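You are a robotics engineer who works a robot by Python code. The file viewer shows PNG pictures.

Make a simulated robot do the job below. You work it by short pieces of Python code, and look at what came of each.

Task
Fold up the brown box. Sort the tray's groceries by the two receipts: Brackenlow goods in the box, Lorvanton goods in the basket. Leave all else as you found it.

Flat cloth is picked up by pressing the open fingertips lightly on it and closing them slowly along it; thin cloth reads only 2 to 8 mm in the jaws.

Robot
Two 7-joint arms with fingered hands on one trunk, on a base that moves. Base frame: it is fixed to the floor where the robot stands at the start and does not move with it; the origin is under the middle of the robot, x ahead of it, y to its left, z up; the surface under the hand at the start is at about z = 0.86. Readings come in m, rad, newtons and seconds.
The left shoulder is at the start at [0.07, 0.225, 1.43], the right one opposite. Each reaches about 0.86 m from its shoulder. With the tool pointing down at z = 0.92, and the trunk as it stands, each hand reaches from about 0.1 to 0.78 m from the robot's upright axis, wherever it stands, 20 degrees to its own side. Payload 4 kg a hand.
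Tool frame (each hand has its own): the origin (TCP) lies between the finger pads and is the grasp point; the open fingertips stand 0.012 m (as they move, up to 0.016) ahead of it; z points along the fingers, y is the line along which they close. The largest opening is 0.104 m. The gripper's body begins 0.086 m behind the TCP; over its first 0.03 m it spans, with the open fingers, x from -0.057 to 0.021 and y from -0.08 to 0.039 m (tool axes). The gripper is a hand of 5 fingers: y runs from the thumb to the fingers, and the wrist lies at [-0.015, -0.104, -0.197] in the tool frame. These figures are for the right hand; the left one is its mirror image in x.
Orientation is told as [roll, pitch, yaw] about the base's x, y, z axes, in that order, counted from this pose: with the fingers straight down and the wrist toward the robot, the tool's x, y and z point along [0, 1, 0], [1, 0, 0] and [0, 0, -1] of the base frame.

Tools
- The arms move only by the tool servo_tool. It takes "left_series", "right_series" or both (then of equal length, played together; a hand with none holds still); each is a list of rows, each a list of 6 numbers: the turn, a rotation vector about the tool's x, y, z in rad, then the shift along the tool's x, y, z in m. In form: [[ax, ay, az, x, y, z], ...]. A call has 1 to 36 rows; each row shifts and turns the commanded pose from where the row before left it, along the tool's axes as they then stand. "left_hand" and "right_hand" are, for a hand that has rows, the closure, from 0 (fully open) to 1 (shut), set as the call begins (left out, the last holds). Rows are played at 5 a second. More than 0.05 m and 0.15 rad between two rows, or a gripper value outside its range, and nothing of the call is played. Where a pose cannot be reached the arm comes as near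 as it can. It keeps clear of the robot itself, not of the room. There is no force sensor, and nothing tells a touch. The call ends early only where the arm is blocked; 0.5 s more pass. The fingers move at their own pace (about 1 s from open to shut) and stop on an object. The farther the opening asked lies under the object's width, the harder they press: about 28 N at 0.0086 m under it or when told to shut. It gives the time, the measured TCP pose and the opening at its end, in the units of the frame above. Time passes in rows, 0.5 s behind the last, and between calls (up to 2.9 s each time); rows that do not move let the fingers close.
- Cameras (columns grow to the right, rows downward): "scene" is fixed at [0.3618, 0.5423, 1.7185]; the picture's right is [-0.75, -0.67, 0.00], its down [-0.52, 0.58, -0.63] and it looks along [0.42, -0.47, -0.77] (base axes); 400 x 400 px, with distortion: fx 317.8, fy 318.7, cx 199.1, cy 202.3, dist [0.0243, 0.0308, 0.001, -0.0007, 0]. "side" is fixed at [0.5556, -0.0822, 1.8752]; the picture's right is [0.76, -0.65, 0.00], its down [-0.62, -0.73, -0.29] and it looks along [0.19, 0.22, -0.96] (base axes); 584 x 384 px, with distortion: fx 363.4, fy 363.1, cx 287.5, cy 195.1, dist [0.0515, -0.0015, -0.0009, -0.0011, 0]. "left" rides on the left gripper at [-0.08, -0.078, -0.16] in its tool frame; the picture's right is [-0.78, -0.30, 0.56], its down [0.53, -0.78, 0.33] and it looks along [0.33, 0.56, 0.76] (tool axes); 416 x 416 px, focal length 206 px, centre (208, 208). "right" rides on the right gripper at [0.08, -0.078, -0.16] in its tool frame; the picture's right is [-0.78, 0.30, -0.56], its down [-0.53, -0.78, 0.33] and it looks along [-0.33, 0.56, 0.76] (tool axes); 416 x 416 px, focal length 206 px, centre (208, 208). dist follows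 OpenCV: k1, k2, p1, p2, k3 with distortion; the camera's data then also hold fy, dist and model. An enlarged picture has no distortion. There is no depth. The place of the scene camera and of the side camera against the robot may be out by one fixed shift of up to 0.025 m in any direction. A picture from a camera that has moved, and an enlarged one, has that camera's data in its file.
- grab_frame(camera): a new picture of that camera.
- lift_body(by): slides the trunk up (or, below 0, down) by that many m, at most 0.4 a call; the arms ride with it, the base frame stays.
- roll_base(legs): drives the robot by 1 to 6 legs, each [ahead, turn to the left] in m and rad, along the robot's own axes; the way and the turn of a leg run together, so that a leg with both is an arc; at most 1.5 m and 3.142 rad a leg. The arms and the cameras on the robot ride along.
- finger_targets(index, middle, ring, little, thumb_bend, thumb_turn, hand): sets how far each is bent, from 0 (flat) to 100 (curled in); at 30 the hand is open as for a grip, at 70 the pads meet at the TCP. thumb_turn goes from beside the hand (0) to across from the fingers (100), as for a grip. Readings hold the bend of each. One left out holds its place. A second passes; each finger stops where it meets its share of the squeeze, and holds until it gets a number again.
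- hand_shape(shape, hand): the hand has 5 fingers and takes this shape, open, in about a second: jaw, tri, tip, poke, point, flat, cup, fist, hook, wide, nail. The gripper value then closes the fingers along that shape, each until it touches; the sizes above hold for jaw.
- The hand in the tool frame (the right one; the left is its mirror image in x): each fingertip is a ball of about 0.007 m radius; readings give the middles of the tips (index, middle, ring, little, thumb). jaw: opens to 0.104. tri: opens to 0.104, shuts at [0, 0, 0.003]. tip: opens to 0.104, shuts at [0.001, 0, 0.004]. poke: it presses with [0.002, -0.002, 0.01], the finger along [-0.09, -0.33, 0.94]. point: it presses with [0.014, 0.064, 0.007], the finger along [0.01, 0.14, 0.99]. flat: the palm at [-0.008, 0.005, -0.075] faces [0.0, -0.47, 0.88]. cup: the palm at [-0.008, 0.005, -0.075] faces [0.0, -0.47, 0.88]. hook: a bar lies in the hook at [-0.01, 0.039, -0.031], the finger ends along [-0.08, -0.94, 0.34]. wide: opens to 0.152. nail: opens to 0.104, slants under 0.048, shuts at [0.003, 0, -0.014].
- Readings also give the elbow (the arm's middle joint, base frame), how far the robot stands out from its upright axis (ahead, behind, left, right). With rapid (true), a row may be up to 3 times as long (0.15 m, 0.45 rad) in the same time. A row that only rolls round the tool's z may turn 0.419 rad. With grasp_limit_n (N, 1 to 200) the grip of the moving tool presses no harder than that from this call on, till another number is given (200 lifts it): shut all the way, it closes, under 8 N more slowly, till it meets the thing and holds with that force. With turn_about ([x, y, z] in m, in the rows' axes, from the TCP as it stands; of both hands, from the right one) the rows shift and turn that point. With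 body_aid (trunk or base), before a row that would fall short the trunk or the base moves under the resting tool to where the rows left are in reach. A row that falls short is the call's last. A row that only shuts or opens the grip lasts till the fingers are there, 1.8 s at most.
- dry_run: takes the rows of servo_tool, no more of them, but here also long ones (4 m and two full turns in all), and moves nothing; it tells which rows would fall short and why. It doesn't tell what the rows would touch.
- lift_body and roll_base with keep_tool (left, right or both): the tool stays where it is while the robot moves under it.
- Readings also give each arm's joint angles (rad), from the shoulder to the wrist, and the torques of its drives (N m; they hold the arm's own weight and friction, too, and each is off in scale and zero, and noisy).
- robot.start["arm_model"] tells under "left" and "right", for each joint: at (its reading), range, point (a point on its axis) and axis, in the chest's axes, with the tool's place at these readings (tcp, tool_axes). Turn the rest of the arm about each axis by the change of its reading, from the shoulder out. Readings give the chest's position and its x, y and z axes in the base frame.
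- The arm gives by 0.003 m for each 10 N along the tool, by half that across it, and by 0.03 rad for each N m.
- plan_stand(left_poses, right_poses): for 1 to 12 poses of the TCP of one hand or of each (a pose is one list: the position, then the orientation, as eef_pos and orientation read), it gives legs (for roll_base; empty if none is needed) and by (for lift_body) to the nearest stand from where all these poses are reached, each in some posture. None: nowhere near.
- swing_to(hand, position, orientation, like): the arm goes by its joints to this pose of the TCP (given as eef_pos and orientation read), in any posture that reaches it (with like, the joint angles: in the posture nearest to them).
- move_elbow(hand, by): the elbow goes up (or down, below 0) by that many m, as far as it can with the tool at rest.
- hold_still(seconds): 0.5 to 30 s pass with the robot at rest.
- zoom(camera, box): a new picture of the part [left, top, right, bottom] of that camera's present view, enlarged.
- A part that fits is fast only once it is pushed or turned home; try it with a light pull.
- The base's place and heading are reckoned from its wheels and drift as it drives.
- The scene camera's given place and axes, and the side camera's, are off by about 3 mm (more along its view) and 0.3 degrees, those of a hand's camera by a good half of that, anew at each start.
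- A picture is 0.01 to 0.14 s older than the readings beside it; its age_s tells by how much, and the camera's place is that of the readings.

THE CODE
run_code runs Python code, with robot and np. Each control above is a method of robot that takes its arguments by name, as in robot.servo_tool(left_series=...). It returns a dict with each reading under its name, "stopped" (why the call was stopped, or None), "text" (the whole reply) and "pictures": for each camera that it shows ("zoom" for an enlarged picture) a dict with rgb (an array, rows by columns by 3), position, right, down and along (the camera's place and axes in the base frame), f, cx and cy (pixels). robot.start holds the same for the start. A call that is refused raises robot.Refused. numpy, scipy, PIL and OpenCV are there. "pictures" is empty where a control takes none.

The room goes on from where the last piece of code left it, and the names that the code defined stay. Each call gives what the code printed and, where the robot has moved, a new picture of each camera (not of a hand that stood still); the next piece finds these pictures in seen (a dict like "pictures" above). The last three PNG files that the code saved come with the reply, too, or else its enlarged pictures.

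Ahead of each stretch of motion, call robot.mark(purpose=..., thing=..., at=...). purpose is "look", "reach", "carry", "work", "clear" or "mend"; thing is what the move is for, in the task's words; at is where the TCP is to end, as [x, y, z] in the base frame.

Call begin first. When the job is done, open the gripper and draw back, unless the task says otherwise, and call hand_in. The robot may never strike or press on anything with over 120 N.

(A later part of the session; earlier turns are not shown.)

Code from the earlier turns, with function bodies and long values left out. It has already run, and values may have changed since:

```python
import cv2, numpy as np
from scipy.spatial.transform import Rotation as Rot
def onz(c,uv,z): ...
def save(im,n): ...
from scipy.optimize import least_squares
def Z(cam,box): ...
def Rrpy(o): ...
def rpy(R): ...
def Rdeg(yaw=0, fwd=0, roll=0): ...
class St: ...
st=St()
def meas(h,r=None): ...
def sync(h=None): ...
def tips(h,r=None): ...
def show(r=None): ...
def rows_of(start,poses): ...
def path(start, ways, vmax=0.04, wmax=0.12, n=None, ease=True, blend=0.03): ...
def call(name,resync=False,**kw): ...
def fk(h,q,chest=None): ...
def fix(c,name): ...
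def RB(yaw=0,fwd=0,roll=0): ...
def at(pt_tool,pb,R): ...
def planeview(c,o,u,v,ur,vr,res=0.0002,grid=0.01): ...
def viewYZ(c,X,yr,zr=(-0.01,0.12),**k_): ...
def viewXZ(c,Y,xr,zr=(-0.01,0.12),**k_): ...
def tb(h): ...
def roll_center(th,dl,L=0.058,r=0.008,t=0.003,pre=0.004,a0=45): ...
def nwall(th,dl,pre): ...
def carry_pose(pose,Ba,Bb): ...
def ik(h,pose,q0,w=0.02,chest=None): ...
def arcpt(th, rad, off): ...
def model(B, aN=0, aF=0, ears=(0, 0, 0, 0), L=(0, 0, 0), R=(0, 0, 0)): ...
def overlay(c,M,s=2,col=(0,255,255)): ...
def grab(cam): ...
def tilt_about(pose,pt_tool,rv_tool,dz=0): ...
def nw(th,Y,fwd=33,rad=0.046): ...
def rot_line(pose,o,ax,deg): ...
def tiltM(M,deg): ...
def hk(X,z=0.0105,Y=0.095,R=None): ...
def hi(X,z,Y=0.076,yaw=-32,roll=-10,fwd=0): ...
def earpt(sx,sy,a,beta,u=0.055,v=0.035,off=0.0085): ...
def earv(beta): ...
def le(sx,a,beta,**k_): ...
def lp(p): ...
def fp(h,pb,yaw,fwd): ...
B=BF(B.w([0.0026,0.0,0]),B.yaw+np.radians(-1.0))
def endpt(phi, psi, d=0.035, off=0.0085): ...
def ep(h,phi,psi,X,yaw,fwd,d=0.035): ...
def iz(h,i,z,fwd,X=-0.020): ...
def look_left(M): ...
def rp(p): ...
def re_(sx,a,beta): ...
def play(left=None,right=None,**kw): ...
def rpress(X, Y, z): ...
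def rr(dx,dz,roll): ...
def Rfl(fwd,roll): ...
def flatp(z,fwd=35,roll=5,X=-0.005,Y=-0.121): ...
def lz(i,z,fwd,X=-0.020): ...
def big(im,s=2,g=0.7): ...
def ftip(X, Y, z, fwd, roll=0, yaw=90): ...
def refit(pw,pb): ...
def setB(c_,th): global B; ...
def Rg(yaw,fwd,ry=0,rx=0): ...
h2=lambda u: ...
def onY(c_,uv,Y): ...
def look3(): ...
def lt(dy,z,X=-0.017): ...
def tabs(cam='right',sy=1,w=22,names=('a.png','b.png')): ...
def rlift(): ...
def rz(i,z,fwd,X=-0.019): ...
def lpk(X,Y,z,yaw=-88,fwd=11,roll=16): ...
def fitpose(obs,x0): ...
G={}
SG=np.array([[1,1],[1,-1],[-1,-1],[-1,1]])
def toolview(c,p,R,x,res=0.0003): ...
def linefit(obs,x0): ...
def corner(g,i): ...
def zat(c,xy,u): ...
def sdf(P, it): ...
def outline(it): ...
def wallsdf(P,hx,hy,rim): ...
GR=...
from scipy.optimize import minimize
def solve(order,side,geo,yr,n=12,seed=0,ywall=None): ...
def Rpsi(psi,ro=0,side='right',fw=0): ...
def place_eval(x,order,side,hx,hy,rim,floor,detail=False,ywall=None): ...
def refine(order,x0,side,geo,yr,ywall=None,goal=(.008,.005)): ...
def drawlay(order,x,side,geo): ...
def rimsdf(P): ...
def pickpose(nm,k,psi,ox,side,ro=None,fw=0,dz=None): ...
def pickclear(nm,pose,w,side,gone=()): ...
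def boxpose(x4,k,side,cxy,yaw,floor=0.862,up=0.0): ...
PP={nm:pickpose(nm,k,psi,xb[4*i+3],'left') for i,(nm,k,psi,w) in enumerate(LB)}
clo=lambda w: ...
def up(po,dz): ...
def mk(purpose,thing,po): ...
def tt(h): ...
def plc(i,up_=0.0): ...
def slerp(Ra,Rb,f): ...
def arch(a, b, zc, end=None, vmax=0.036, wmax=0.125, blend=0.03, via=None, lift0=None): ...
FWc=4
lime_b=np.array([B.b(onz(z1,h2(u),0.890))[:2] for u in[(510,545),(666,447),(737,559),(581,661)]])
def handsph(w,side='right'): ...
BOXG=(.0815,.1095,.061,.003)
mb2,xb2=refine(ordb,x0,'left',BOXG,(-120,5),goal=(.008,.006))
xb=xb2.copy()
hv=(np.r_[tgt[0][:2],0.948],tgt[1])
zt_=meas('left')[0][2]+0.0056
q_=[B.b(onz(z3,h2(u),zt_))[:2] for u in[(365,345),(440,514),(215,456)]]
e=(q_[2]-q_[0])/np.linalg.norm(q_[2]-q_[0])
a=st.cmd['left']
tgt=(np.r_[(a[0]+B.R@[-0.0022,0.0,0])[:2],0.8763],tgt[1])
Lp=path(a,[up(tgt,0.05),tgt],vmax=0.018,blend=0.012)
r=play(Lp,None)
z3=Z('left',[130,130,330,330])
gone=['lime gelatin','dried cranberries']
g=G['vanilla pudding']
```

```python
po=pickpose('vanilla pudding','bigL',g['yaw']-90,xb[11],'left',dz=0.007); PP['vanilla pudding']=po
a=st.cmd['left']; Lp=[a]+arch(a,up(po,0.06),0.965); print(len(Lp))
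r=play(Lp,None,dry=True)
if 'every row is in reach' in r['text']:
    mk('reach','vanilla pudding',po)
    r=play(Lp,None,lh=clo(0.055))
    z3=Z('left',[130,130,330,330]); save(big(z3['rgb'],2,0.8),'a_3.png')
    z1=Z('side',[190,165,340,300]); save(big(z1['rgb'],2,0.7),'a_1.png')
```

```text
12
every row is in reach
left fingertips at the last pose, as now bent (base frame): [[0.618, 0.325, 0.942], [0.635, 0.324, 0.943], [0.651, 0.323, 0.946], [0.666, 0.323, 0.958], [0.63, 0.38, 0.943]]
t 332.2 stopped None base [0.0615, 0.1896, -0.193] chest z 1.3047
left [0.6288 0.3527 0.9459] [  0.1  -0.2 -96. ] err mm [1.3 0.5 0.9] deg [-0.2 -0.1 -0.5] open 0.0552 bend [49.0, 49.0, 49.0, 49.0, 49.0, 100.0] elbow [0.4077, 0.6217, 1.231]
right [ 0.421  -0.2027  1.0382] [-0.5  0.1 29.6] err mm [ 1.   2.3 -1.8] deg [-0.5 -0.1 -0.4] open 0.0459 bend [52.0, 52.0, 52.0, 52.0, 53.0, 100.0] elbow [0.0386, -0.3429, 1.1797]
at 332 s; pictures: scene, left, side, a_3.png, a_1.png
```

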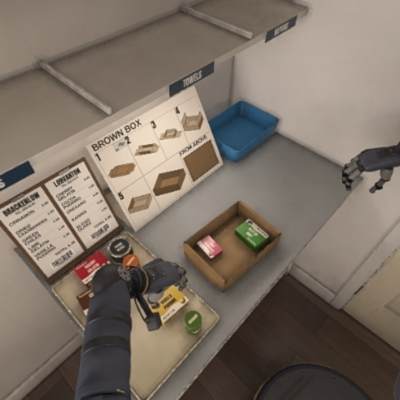

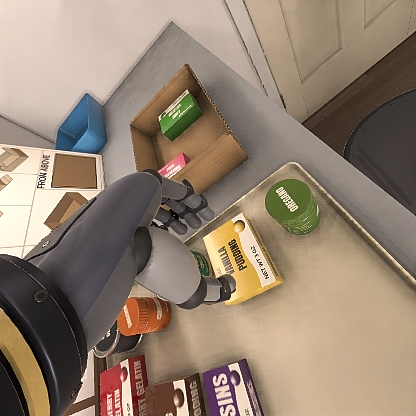

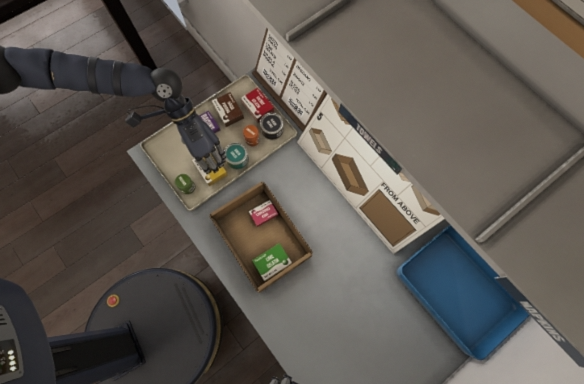

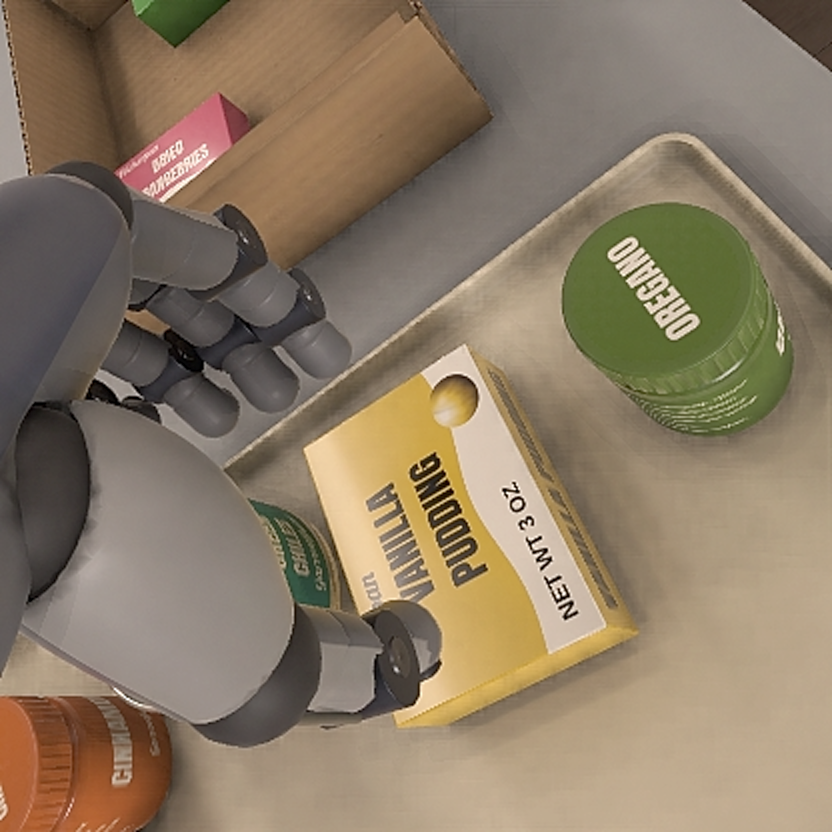

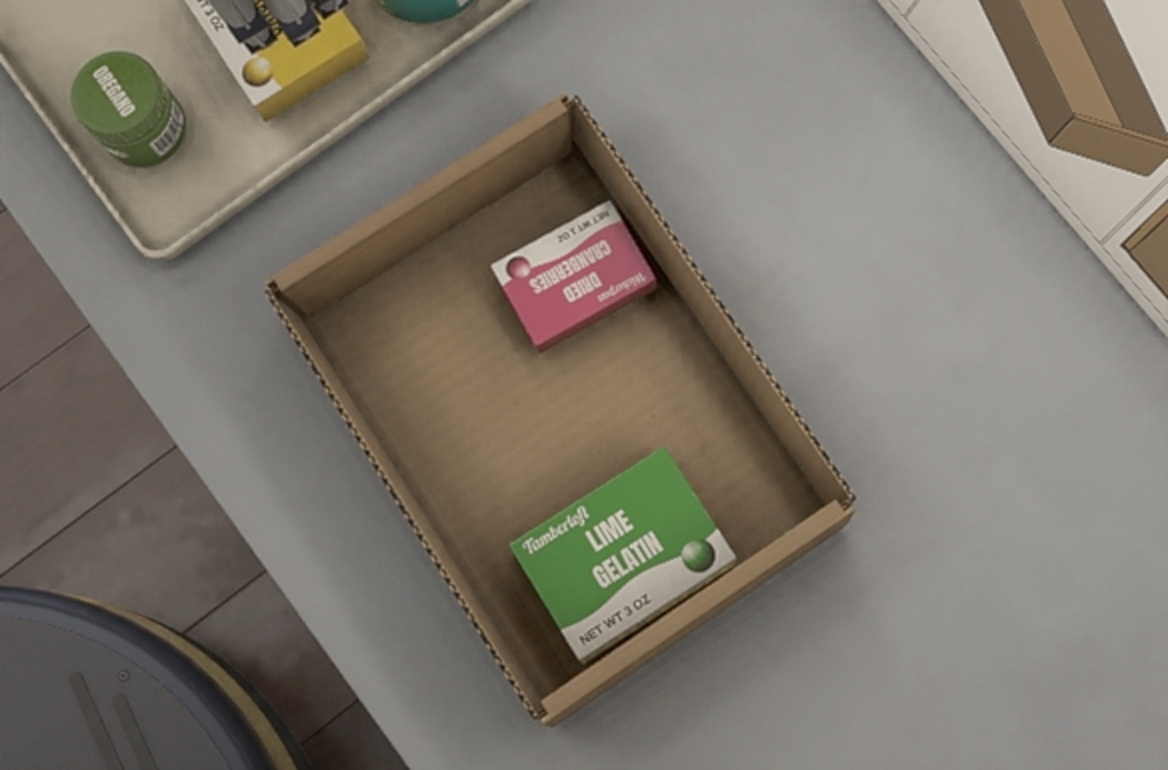

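```python
cran_b=np.array([B.b(onz(z1,h2(u),0.882))[:2] for u in[(490,265),(610,200),(655,279),(535,345)]]); print('cranberries in box',cran_b.round(4),cran_b.mean(0))
g=G['vanilla pudding']
c1,t1=refit([onz(z3,h2(u),0.892) for u in[(303,450),(465,344),(606,627)]],(SG*[.031,.0425])[1:]); print(g['c'],g['yaw'])
print('oregano',onz(z3,h2((660,289)),0.9215))
g['c']=(g['c']+c1)/2
po=pickpose('vanilla pudding','bigL',g['yaw']-90,xb[11],'left',dz=0.0075); po=(po[0]+[0,0.0007,0],po[1]); PP['vanilla pudding']=po
sync('left'); a=st.cmd['left']; Lp=[up(a,-0.003),up(po,0.05)]+path(up(po,0.05),[po],vmax=0.014); print(len(Lp))
if np.linalg.norm(c1-g['c'])<0.002:
    mk('reach','vanilla pudding',po); r=play(Lp,None,lh=clo(0.098)); print(tt('left'))
    z3=Z('left',[130,130,330,330]); save(big(z3['rgb'],2,0.8),'a_3.png')
```

```text
cranberries in box [[0.0098 0.0789]
 [0.0761 0.0736]
 [0.0722 0.0281]
 [0.0064 0.0333]] [0.0411 0.0535]
res mm [[0.3, -0.4], [-0.1, -0.0], [-0.3, 0.5]] c [0.6322 0.3503] yaw -5.42
[0.6336 0.3517] -5.520022461316993
oregano [0.5481 0.348  0.9215]
8
t 334.1 stopped None base [0.0615, 0.1896, -0.193] chest z 1.3047
left [0.6264 0.3516 0.8845] [ -0.1  -0.2 -95.6] err mm [-0.4 -0.7 -0. ] deg [-0.2  0.1 -0. ] open 0.0967 bend [32.0, 33.0, 32.0, 34.0, 33.0, 97.0] elbow [0.4072, 0.6118, 1.2012]
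right [ 0.4209 -0.2025  1.0384] [-0.5  0.1 29.6] err mm [ 0.9  2.5 -1.6] deg [-0.5 -0.1 -0.4] open 0.0459 bend [52.0, 52.0, 52.0, 52.0, 53.0, 100.0] elbow [0.0386, -0.3429, 1.1797]
[[-0.0065  0.0559  0.0037]
 [ 0.0107  0.056   0.0043]
 [ 0.0283  0.0574  0.0004]
 [ 0.0423  0.0528 -0.0162]
 [ 0.0007 -0.0571  0.0023]]
at 334 s; pictures: scene, left, side, a_3.png
```

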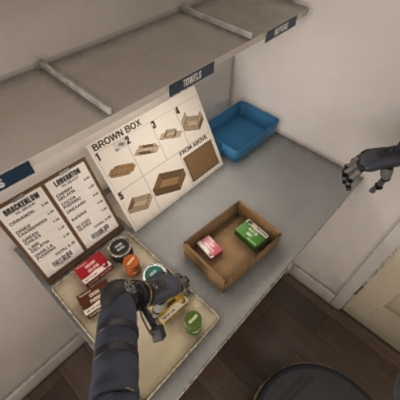

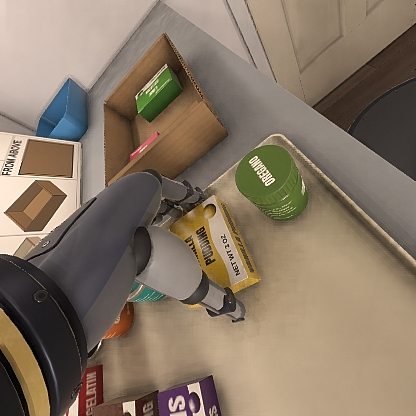

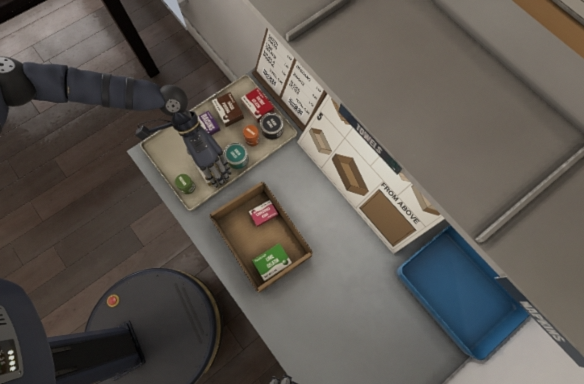

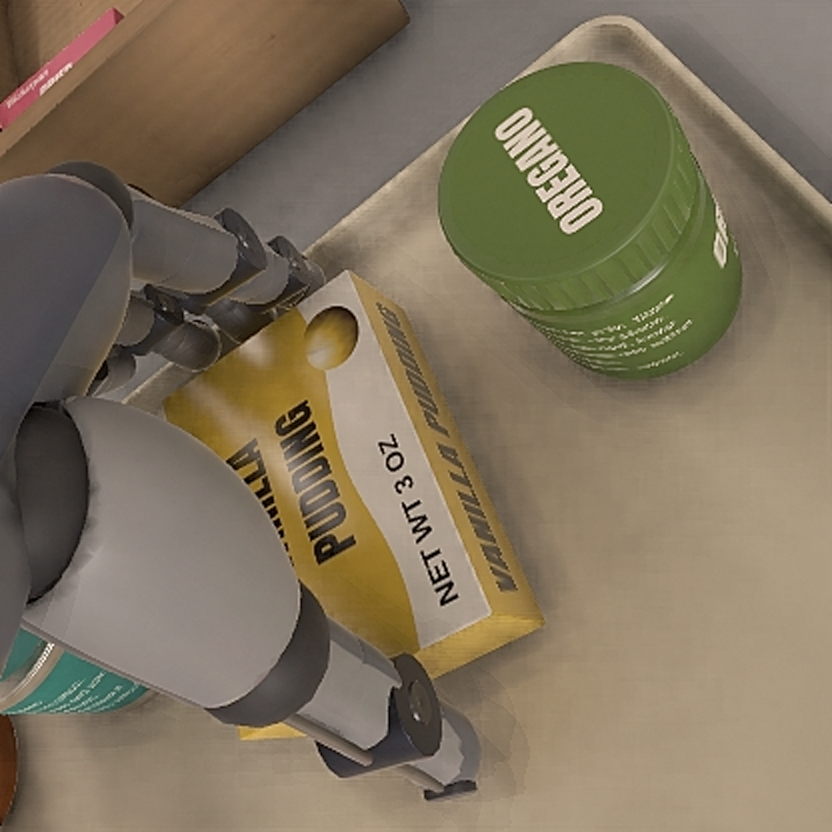

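```python
tgt=(B.w([-0.016,-0.0125,0.0235]),B.R@Rpsi(-2.5))
a=st.cmd['left']; hv=(np.r_[tgt[0][:2],0.953],tgt[1])
Lp=[a]+arch(a,hv,0.975,wmax=0.135); print(len(Lp))
r=play(Lp,None,dry=True)
if 'every row is in reach' in r['text']:
    mk('carry','vanilla pudding',tgt)
    r=play(Lp,None,lh=clo(0.071),grasp_limit_n=16); print(tt('left'))
    z3=Z('left',[130,130,330,330]); save(big(z3['rgb'],2,0.8),'a_3.png')
    z1=Z('side',[190,165,340,300]); save(big(z1['rgb'],2,0.7),'a_1.png')
```

```text
17
every row is in reach
left fingertips at the last pose, as now bent (base frame): [[0.66, 0.076, 0.948], [0.663, 0.092, 0.948], [0.666, 0.109, 0.952], [0.664, 0.123, 0.969], [0.549, 0.097, 0.95]]
t 338.5 stopped None base [0.0615, 0.1896, -0.193] chest z 1.3056
left [0.6044 0.0892 0.952 ] [ 0.2 -0.2 -8. ] err mm [-1.6 -0.5 -1. ] deg [ 0.2 -0.3  0.2] open 0.0839 bend [38.0, 39.0, 39.0, 42.0, 38.0, 99.0] elbow [0.4791, 0.4289, 1.1816]
right [ 0.4209 -0.2028  1.0383] [-0.5  0.1 29.6] err mm [ 0.9  2.2 -1.7] deg [-0.5 -0.1 -0.4] open 0.0459 bend [52.0, 52.0, 52.0, 52.0, 53.0, 100.0] elbow [0.0386, -0.3429, 1.1797]
[[-0.0064  0.0484  0.0036]
 [ 0.0115  0.0473  0.0039]
 [ 0.0281  0.0478  0.0004]
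 [ 0.0425  0.045  -0.0129]
 [-0.0002 -0.0471  0.0034]]
at 339 s; pictures: scene, left, side, a_3.png, a_1.png
```

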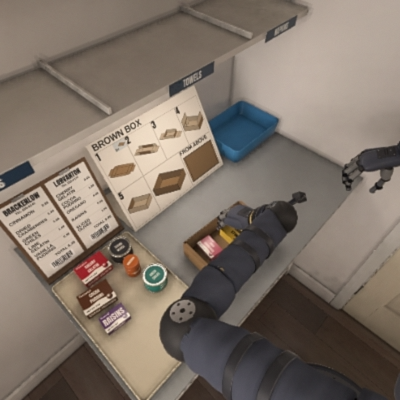

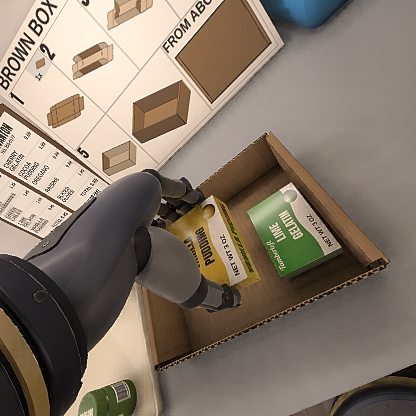

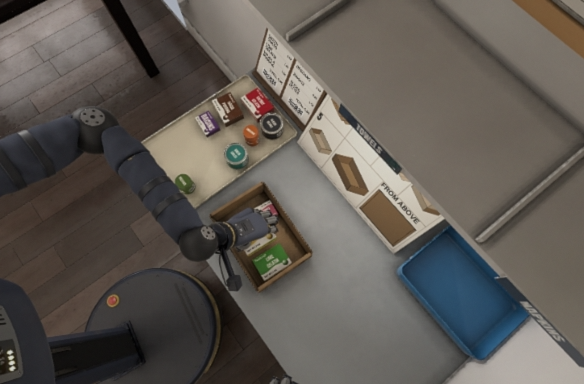

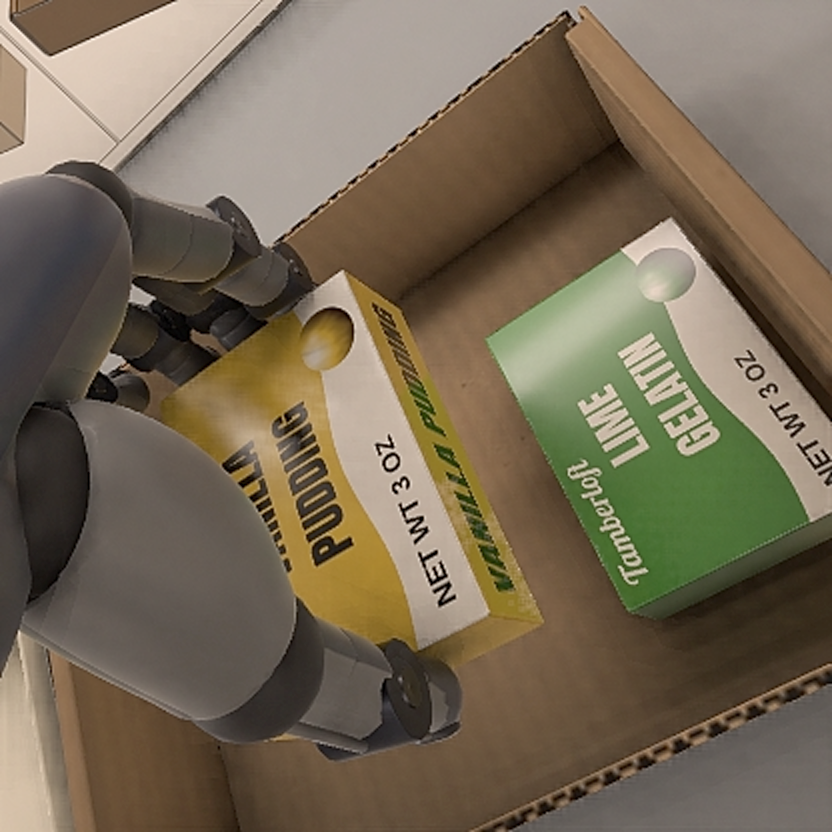

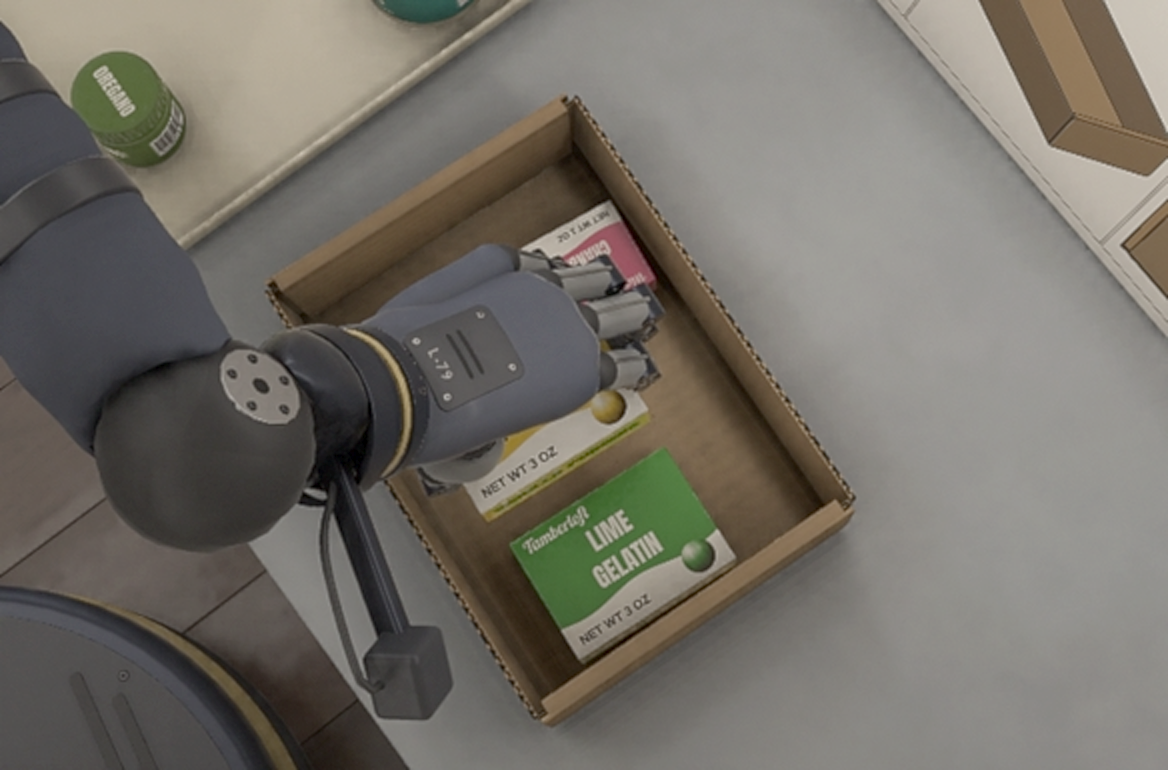

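```python
zt_=meas('left')[0][2]+0.0075
vh=np.array([B.b(onz(z3,h2(u),zt_))[:2] for u in[(344,270),(490,615)]]); lh_=np.array([B.b(onz(z3,h2(u),0.890))[:2] for u in[(485,340),(630,612)]])
vs_=np.array([B.b(onz(z1,h2(u),zt_))[:2] for u in[(648,411),(481,515)]])
print('hand cam',vh.round(4),lh_.round(4)); print('side',vs_.round(4),lime_b[[1,0]].round(4))
gap=((vh-lh_).mean(0)+(vs_-lime_b[[1,0]]).mean(0))/2; print('offset to lime edge',gap)
dB=np.array([-gap[0]-0.0005,0.0055-gap[1],0]); print(dB)
if np.linalg.norm(dB)<0.005:
    sync('left'); a=st.cmd['left']; tgt=(np.r_[(a[0]+B.R@dB)[:2],0.8822],tgt[1])
    Lp=path(a,[up(tgt,0.05),tgt],vmax=0.017,blend=0.012)
    mk('carry','vanilla pudding',tgt); r=play(Lp,None)
    z3=Z('left',[130,130,330,330]); save(big(z3['rgb'],2,0.8),'a_3.png')
    z1=Z('side',[190,165,340,300]); save(big(z1['rgb'],2,0.7),'a_1.png')
gone=['lime gelatin','dried cranberries','vanilla pudding']
for psi in(-43,-55,-65,-80):
    po=pickpose('green chiles','can',psi,-.0025,'left'); print(psi,pickclear('',po,.082,'left',gone),pickclear('',po,.094,'left',gone))
```

```text
hand cam [[ 0.0248 -0.0377]
 [-0.0601 -0.035 ]] [[ 0.0272 -0.0444]
 [-0.0575 -0.0427]]
side [[ 0.0274 -0.037 ]
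 [-0.0574 -0.0343]] [[ 0.0304 -0.0442]
 [-0.0547 -0.0415]]
offset to lime edge [-0.0027  0.0072]
[ 0.0022 -0.0017  0.    ]
t 340.1 stopped None base [0.0615, 0.1896, -0.193] chest z 1.3043
left [0.6079 0.0876 0.8825] [-0.2  0.1 -8. ] err mm [1.5 0.3 0.3] deg [-0.2  0.1  0.2] open 0.0834 bend [38.0, 39.0, 39.0, 42.0, 38.0, 99.0] elbow [0.4692, 0.4155, 1.1504]
right [ 0.4209 -0.2039  1.0379] [-0.5  0.1 29.6] err mm [ 0.9  1.1 -2.1] deg [-0.5 -0.1 -0.4] open 0.0459 bend [52.0, 52.0, 52.0, 52.0, 53.0, 100.0] elbow [0.0386, -0.3429, 1.1797]
-43 {'cinnamon': -2.7, 'green chiles': 6.8} {'cinnamon': -0.2, 'green chiles': 9.4}
-55 {'cinnamon': 9.8, 'green chiles': 6.8} {'green chiles': 9.4}
-65 {'green chiles': 6.8} {'green chiles': 9.4}
-80 {'green chiles': 6.8} {'green chiles': 9.4}
at 340 s; pictures: scene, left, side, a_3.png, a_1.png
```

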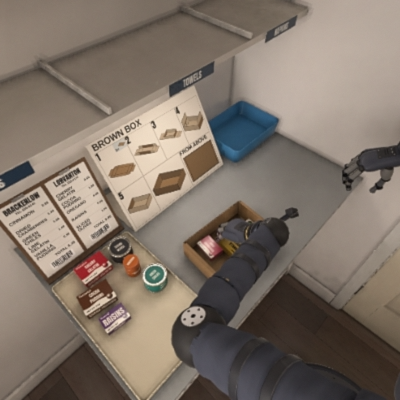

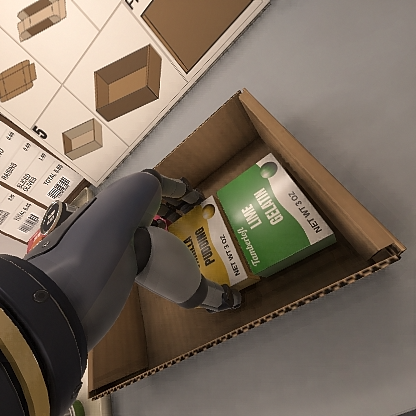

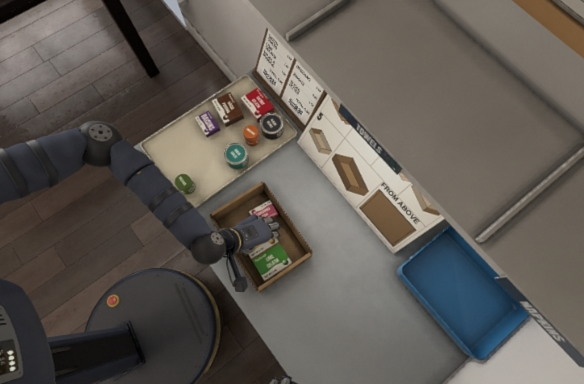

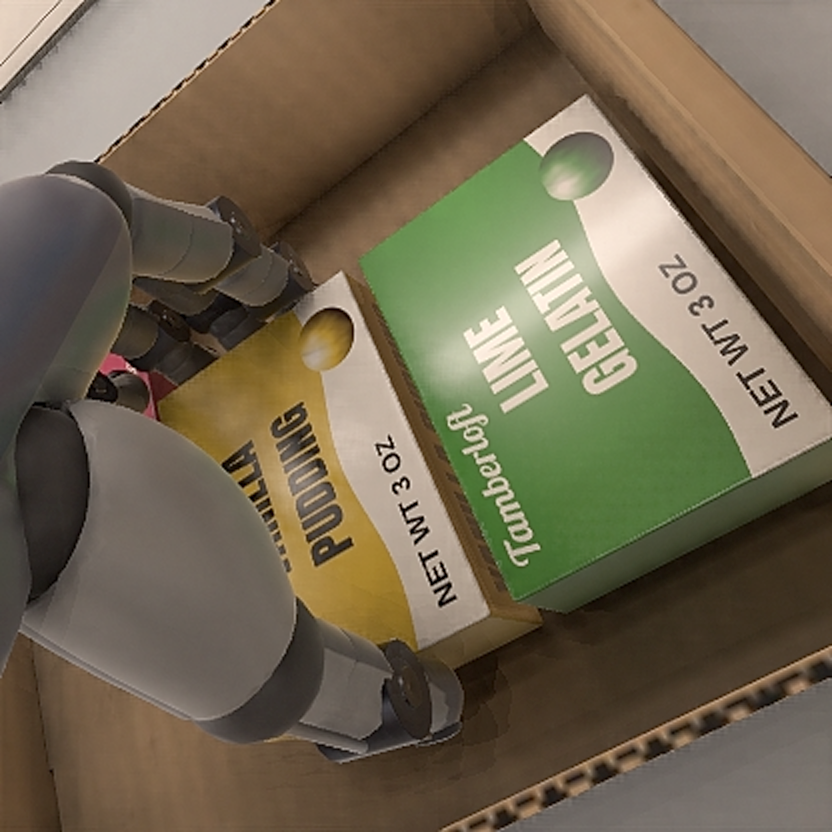

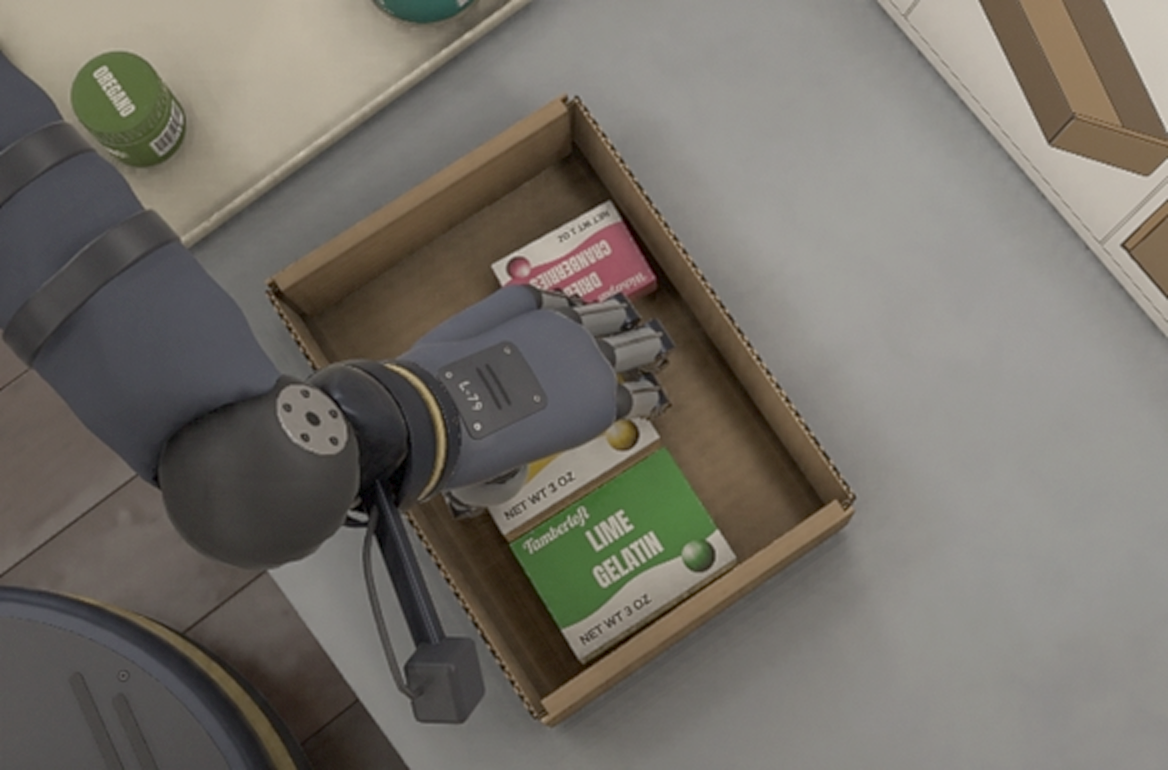

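```python
GR['can']=(GR['can'][0],.066,.008,0)
po=pickpose('green chiles','can',-68,-.0025,'left'); PP['green chiles']=po; print(pickclear('',po,.094,'left',gone))
a=st.cmd['left']; Lp=[a]+arch(a,up(po,0.03),0.972)[:-1]+path(up(po,0.034),[po],vmax=0.014,ease=False); 
print(len(Lp),np.round([np.linalg.norm(b[0]-a_[0]) for a_,b in zip(Lp[:-1],Lp[1:])],3))
r=play(Lp,None,dry=True)
if 'every row is in reach' in r['text']:
    mk('reach','green chiles',po)
    r=play(Lp,None,lh=clo(0.094))
    z3=Z('left',[130,130,330,330]); save(big(z3['rgb'],2,0.8),'a_3.png')
    z1=Z('side',[190,165,340,300]); save(big(z1['rgb'],2,0.7),'a_1.png')
```

```text
{'green chiles': 8.8}
17 [0.019 0.034 0.028 0.024 0.03  0.03  0.03  0.03  0.03  0.03  0.03  0.023 0.02  0.019 0.011 0.011]
every row is in reach
left fingertips at the last pose, as now bent (base frame): [[0.724, 0.28, 0.895], [0.74, 0.286, 0.897], [0.755, 0.293, 0.903], [0.767, 0.3, 0.917], [0.694, 0.37, 0.896]]
t 344.7 stopped None base [0.0615, 0.1896, -0.193] chest z 1.3045
left [0.7123 0.3285 0.9002] [  5.6  -0.2 -67.8] err mm [ 1.6  2.2 -0.8] deg [-0.3  0.3  0.2] open 0.0952 bend [34.0, 34.0, 34.0, 34.0, 33.0, 97.0] elbow [0.4318, 0.5893, 1.2196]
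right [ 0.4214 -0.2037  1.0378] [-0.5  0.1 29.6] err mm [ 1.4  1.3 -2.2] deg [-0.5 -0.1 -0.4] open 0.0459 bend [52.0, 52.0, 52.0, 52.0, 53.0, 100.0] elbow [0.0386, -0.3429, 1.1797]
at 345 s; pictures: scene, left, side, a_3.png, a_1.png
```

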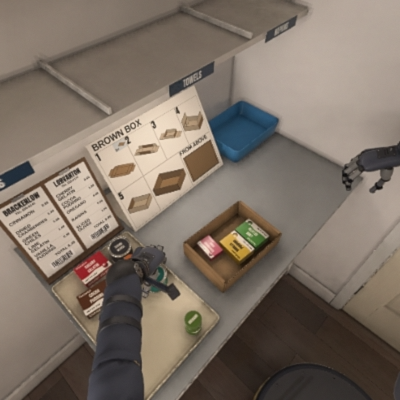

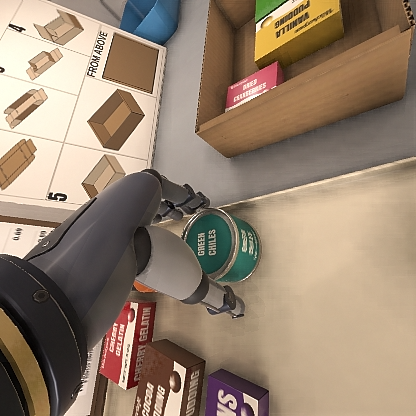

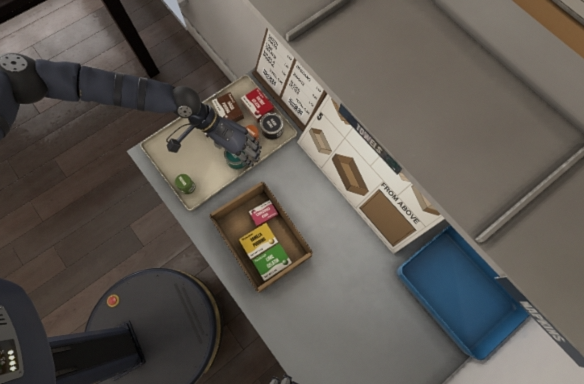

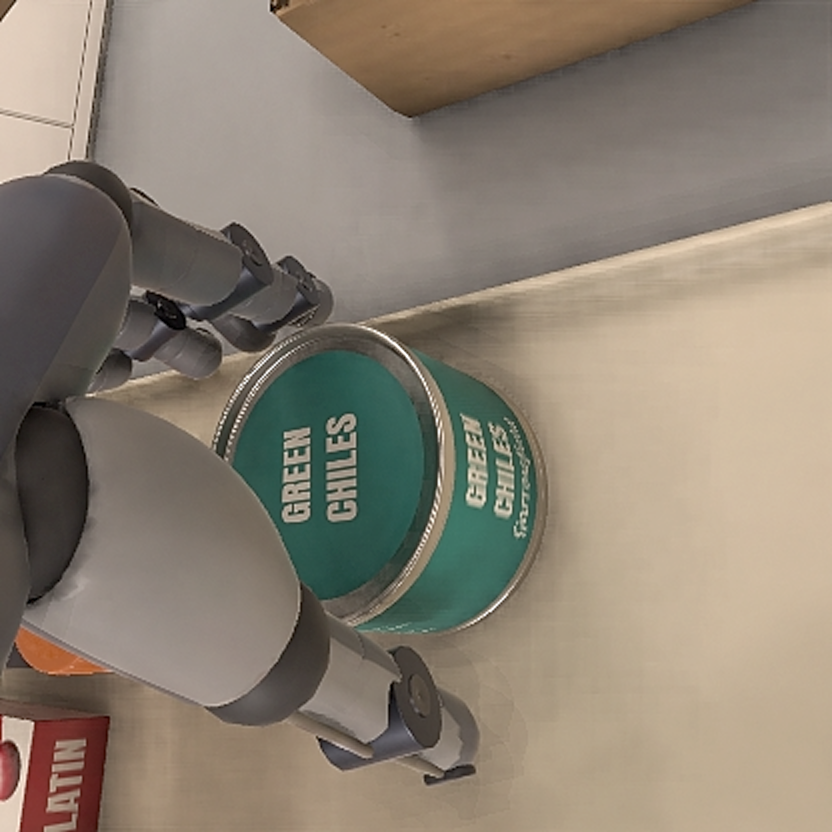

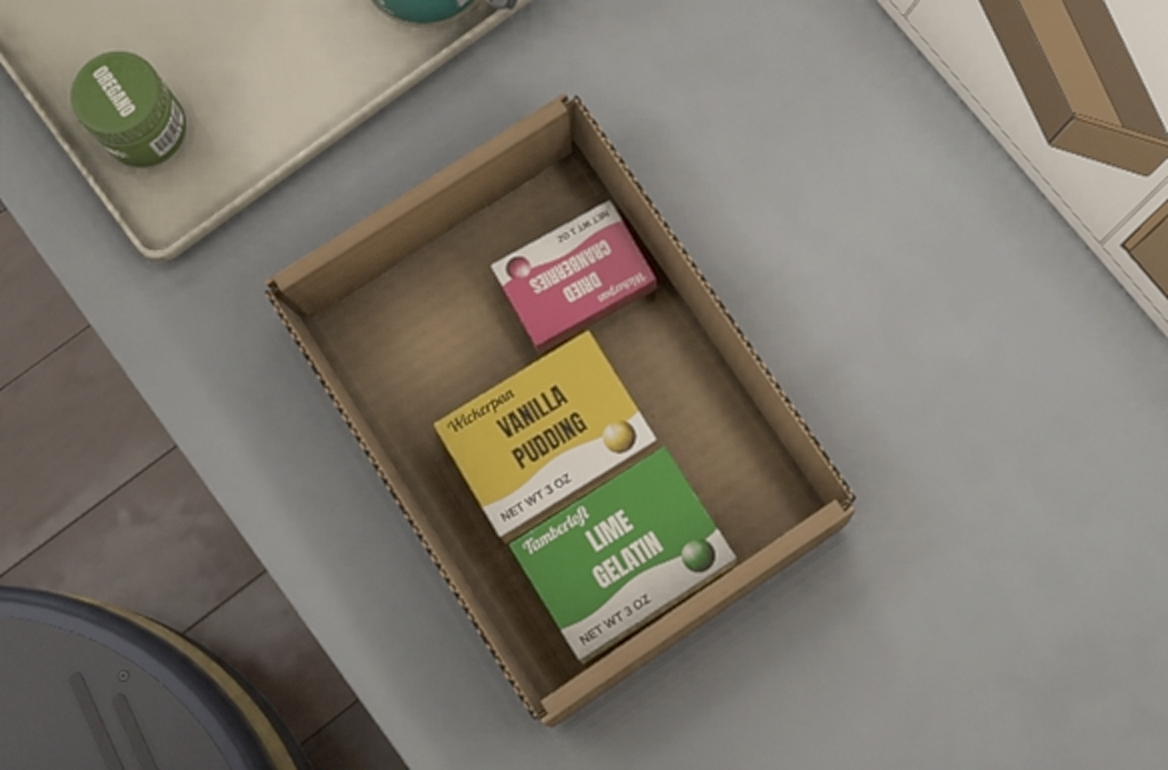

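```python
def circ(c,us,z,r0=None):
    P=np.array([onz(c,h2(u),z)[:2] for u in us]); s=least_squares(lambda x:np.linalg.norm(P-x[:2],axis=1)-x[2],np.r_[P.mean(0),.03]); return s.x
cc_=circ(z3,[(335,324),(405,350),(442,450),(425,545),(365,618),(240,385),(213,447)],0.909); p,R=meas('left'); print(cc_.round(4),((np.r_[cc_[:2],p[2]]-p)@Rpsi(-68)).round(4))
van_b=np.array([B.b(onz(z1,h2(u),0.890))[:2] for u in[(433,421),(588,331),(658,438),(502,536)]]); print(van_b.round(4))
def asitem(q,w,l,top):   # corners in order, first edge the long one
    e=(q[1]-q[0])+(q[2]-q[3]); return dict(kind='box',c=q.mean(0),yaw=np.degrees(np.arctan2(e[1],e[0]))+90,w=w,l=l,top=top)
INB=[asitem(lime_b,.062,.085,.031),asitem(van_b,.062,.085,.031),asitem(cran_b,.045,.066,.023)]
def one(k,x,side,its,geo,dz,ro,w,ywall=None,fw=0):
    X,Y,psi,ox=x; d=GR[k][0]; it=dict(d); it.update(c=np.array([X,Y]),yaw=psi+GR[k][3],top=geo[3]+d['h'])
    Rm=Rpsi(psi,ro,side,fw); tcp=np.array([X,Y,it['top']-dz])-Rpsi(psi)[:,0]*(ox if side=='right' else -ox); H=handsph(w,side); P=H[:,:3]@Rm.T+tcp; ol=outline(it)
    c1=[(wallsdf(P,*geo[:3])-H[:,3]).min(),wallsdf(ol,*geo[:3]).min()]
    if ywall is not None:
        ex_=np.array([[-.015,-.104,-.197,.05],[-.04,-.03,-.10,.025],[.08,-.078,-.16,.03]]); ex_[:,0]*=1 if side=='right' else -1
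        c1.append(min((P[:,1]-H[:,3]).min(),((ex_[:,:3]@Rm.T+tcp)[:,1]-ex_[:,3]).min())-ywall-0.006)
    for o_ in its: c1+=[(sdf(P,o_)-H[:,3]).min(),min(sdf(ol,o_).min(),sdf(outline(o_),it).min())]
    return np.array(c1),tcp,Rm
def best1(k,x0,side,its,geo,dz,ro,w,ywall=None):
    s=minimize(lambda u:-u[3],[x0[0]*100,x0[1]*100,x0[2]/20,0],constraints=dict(type='ineq',fun=lambda u:one(k,[u[0]/100,u[1]/100,u[2]*20,x0[3]],side,its,geo,dz,ro,w,ywall)[0]*100-u[3]),method='SLSQP',options=dict(maxiter=60,eps=1e-3))
    x=[s.x[0]/100,s.x[1]/100,s.x[2]*20,x0[3]]; c1,tcp,Rm=one(k,x,side,its,geo,dz,ro,w,ywall); print(k,np.round(x,4),(c1*1000).round(1)); return x,tcp,Rm
xc,tcp,Rm=best1('can',xb[12:16],'left',INB,BOXG,.0088,6,.075)
```

```text
[0.7121 0.3264 0.0334] [-0.0009  0.0019  0.    ]
[[-0.0535  0.0277]
 [ 0.0306  0.023 ]
 [ 0.0297 -0.0385]
 [-0.0556 -0.0359]]
can [ -0.0808   0.0976 -15.3307  -0.0025] [-32.3 -32.3 109.9 108.7  43.3  42.8  40.4  59.8]
at 345 s; pictures: none, as the robot has not moved
```

```python
def best1(k,x0,side,its,geo,dz,ro,w,ywall=None,yr=None):
    def f(u):
        c1=one(k,[u[0]/1000,u[1]/1000,u[2],x0[3]],side,its,geo,dz,ro,w,ywall)[0]*1000
        return np.log(np.exp(-np.clip(c1,-50,50)*1.5).sum())/1.5+(0 if yr is None else max(0,yr[0]-u[2],u[2]-yr[1]))
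    u0=np.array([x0[0]*1000,x0[1]*1000,x0[2]])
    s=minimize(f,u0,method='Nelder-Mead',options=dict(initial_simplex=np.vstack([u0,u0+np.diag([3,3,5])]),xatol=.1,fatol=.02))
    x=[s.x[0]/1000,s.x[1]/1000,s.x[2],x0[3]]; c1,tcp,Rm=one(k,x,side,its,geo,dz,ro,w,ywall); print(k,np.round(x,4),(c1*1000).round(1)); return x,tcp,Rm
xc,tcp,Rm=best1('can',xb[12:16],'left',INB,BOXG,.0088,6,.075)
tgt=(B.w(tcp),B.R@Rm)
a=st.cmd['left']; hv=(np.r_[tgt[0][:2],0.972],tgt[1])
Lp=[a]+arch(a,hv,0.985,vmax=0.032); print(len(Lp))
r=play(Lp,None,dry=True)
if 'every row is in reach' in r['text'] and one('can',xc,'left',INB,BOXG,.0088,6,.075)[0].min()>0.004:
    mk('carry','green chiles',tgt)
    r=play(Lp,None,lh=clo(0.052),grasp_limit_n=18); print(tt('left'))
    z3=Z('left',[130,130,330,330]); save(big(z3['rgb'],2,0.8),'a_3.png')
    z1=Z('side',[190,165,340,300]); save(big(z1['rgb'],2,0.7),'a_1.png')
```

```text
can [ -0.0297   0.0704 -37.5088  -0.0025] [ 5.6  6.1 69.8 79.8  5.9 11.5  6.   5.9]
12
every row is in reach
left fingertips at the last pose, as now bent (base frame): [[0.634, 0.133, 0.966], [0.647, 0.143, 0.969], [0.659, 0.155, 0.975], [0.668, 0.165, 0.993], [0.56, 0.208, 0.969]]
t 348.4 stopped None base [0.0615, 0.1896, -0.193] chest z 1.3046
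left [0.6002 0.1707 0.9721] [  5.8   0.1 -43.1] err mm [ 1.2 -1.   0.1] deg [-0.   0.2  0.2] open 0.0558 bend [46.0, 48.0, 52.0, 52.0, 50.0, 100.0] elbow [0.4644, 0.5375, 1.2306]
right [ 0.4217 -0.2017  1.0379] [-0.5  0.1 29.6] err mm [ 1.7  3.3 -2.1] deg [-0.5 -0.1 -0.4] open 0.0459 bend [52.0, 52.0, 52.0, 52.0, 53.0, 100.0] elbow [0.0386, -0.3429, 1.1797]
[[-0.0059  0.0383  0.0039]
 [ 0.0122  0.0357  0.0046]
 [ 0.0278  0.0308  0.0011]
 [ 0.0429  0.0319 -0.0118]
 [-0.0006 -0.0363  0.003 ]]
at 348 s; pictures: scene, left, side, a_3.png, a_1.png
```

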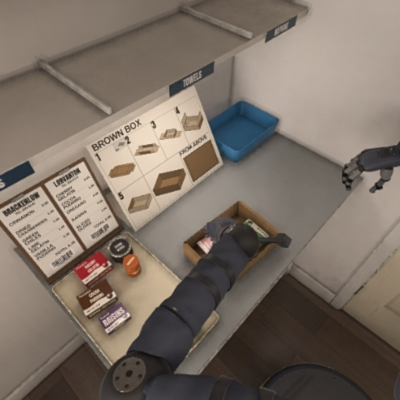

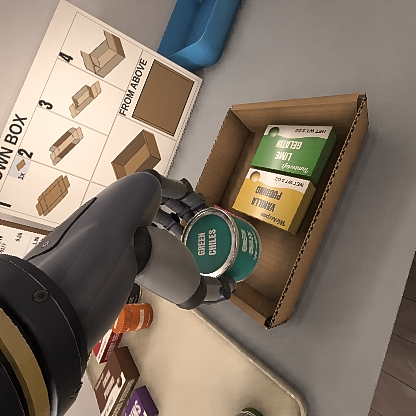

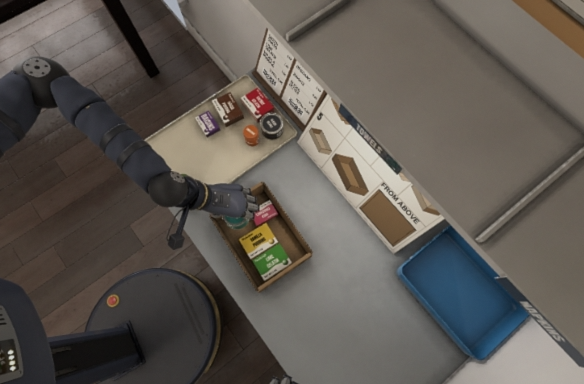

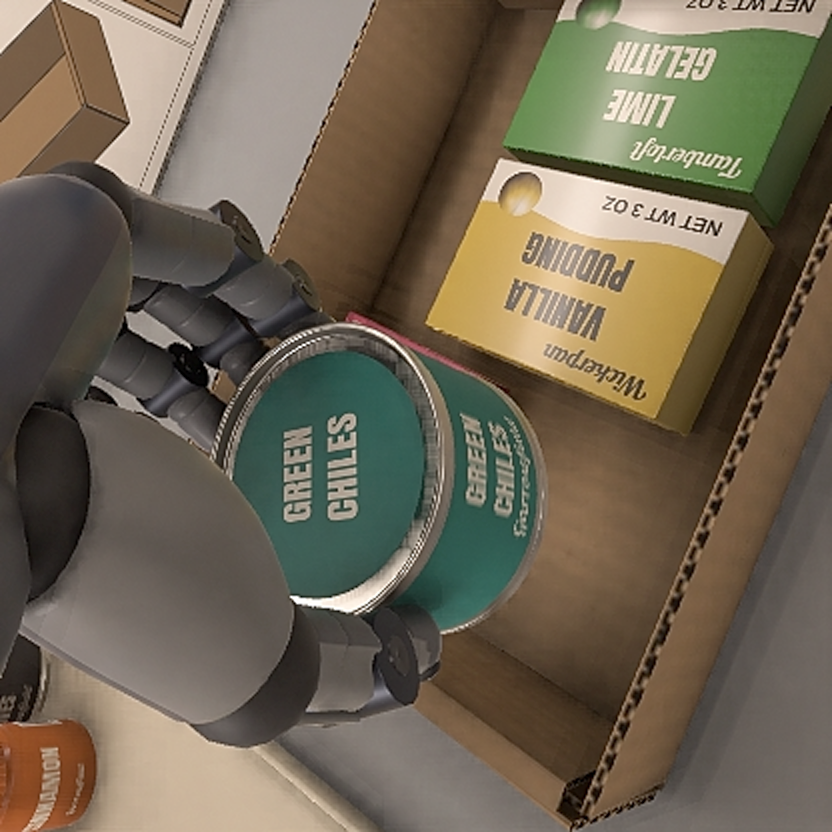

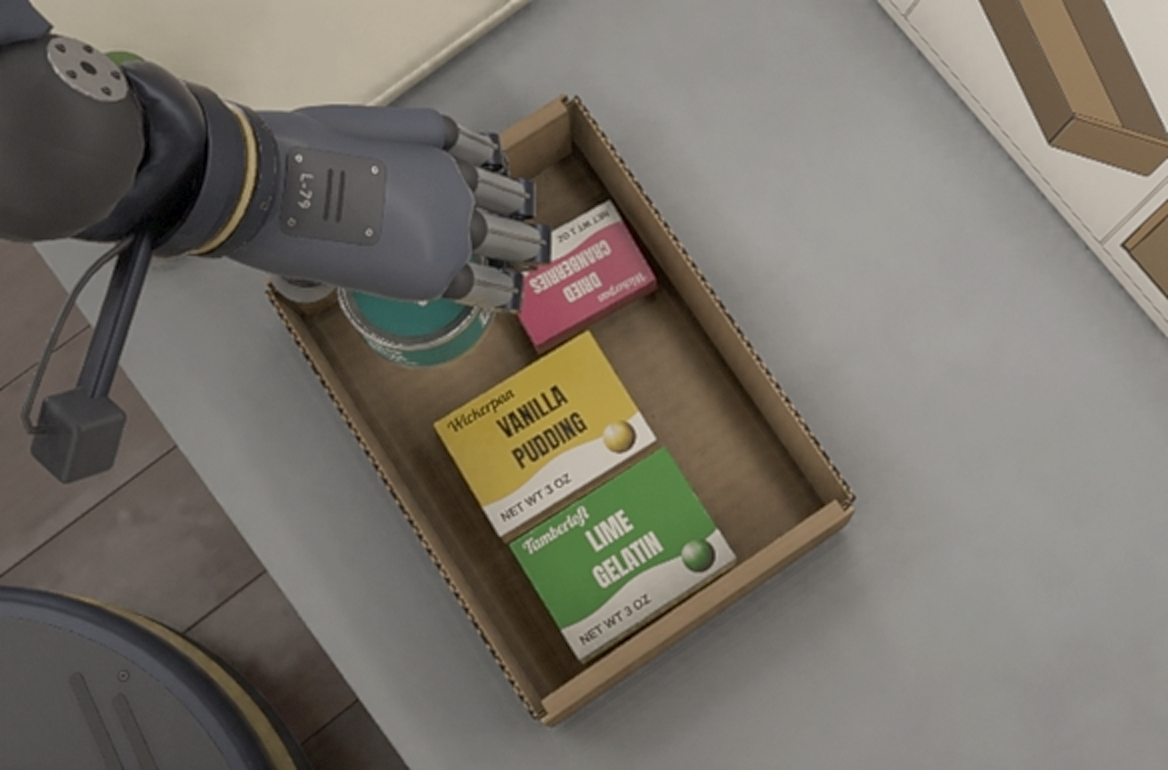

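```python
sync('left'); a=st.cmd['left']; tgt=(np.r_[tgt[0][:2],0.8980],tgt[1])
Lp=path(a,[up(tgt,0.06),tgt],vmax=0.017,blend=0.012)
mk('carry','green chiles',tgt); r=play(Lp,None)
z3=Z('left',[130,130,330,330]); save(big(z3['rgb'],2,0.8),'a_3.png')
z1=Z('side',[190,165,340,300]); save(big(z1['rgb'],2,0.7),'a_1.png')
gone=['lime gelatin','dried cranberries','vanilla pudding','green chiles']
for psi in(-55,-70,-85):
    po=pickpose('cinnamon','jar',psi,-.0025,'left'); q,e=ik('left',po,np.array(st.r['left_joint angles'])); print(psi,pickclear('',po,.074,'left',gone),round(e,4),np.degrees(q).round(0))
INB2=INB+[dict(kind='cyl',c=np.array(xc[:2])+[-.002,-.003],d=.066,top=.048)]
xj,tcpj,Rj=best1('jar',xb[16:20],'left',INB2,BOXG,.006,15,.054)
```

```text
t 349.8 stopped None base [0.0615, 0.1896, -0.193] chest z 1.3049
left [0.5991 0.1729 0.8996] [  5.8   0.2 -43.2] err mm [0.1 1.2 1.6] deg [-0.   0.3  0.1] open 0.0559 bend [47.0, 48.0, 52.0, 52.0, 50.0, 100.0] elbow [0.4574, 0.5295, 1.1921]
right [ 0.4215 -0.2019  1.0378] [-0.5  0.1 29.6] err mm [ 1.5  3.1 -2.2] deg [-0.5 -0.1 -0.4] open 0.0459 bend [52.0, 52.0, 52.0, 52.0, 53.0, 100.0] elbow [0.0386, -0.3429, 1.1797]
-55 {'sliced olives': 1.2} 0.0015 [ 65.  44. -82.  68.  77. -34. -25.]
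-70 {'sliced olives': 7.1} 0.0015 [ 57.  41. -64.  61.  88. -46. -58.]
-85 {} 0.0016 [ 55.  35. -53.  50.  93. -59. -83.]
jar [   0.0554   -0.0321 -110.1917   -0.0026] [ 8.2  5.1 12.3  6.7 23.1  5.2 32.2 40.8 73.  78.3]
at 350 s; pictures: scene, left, side, a_3.png, a_1.png
```

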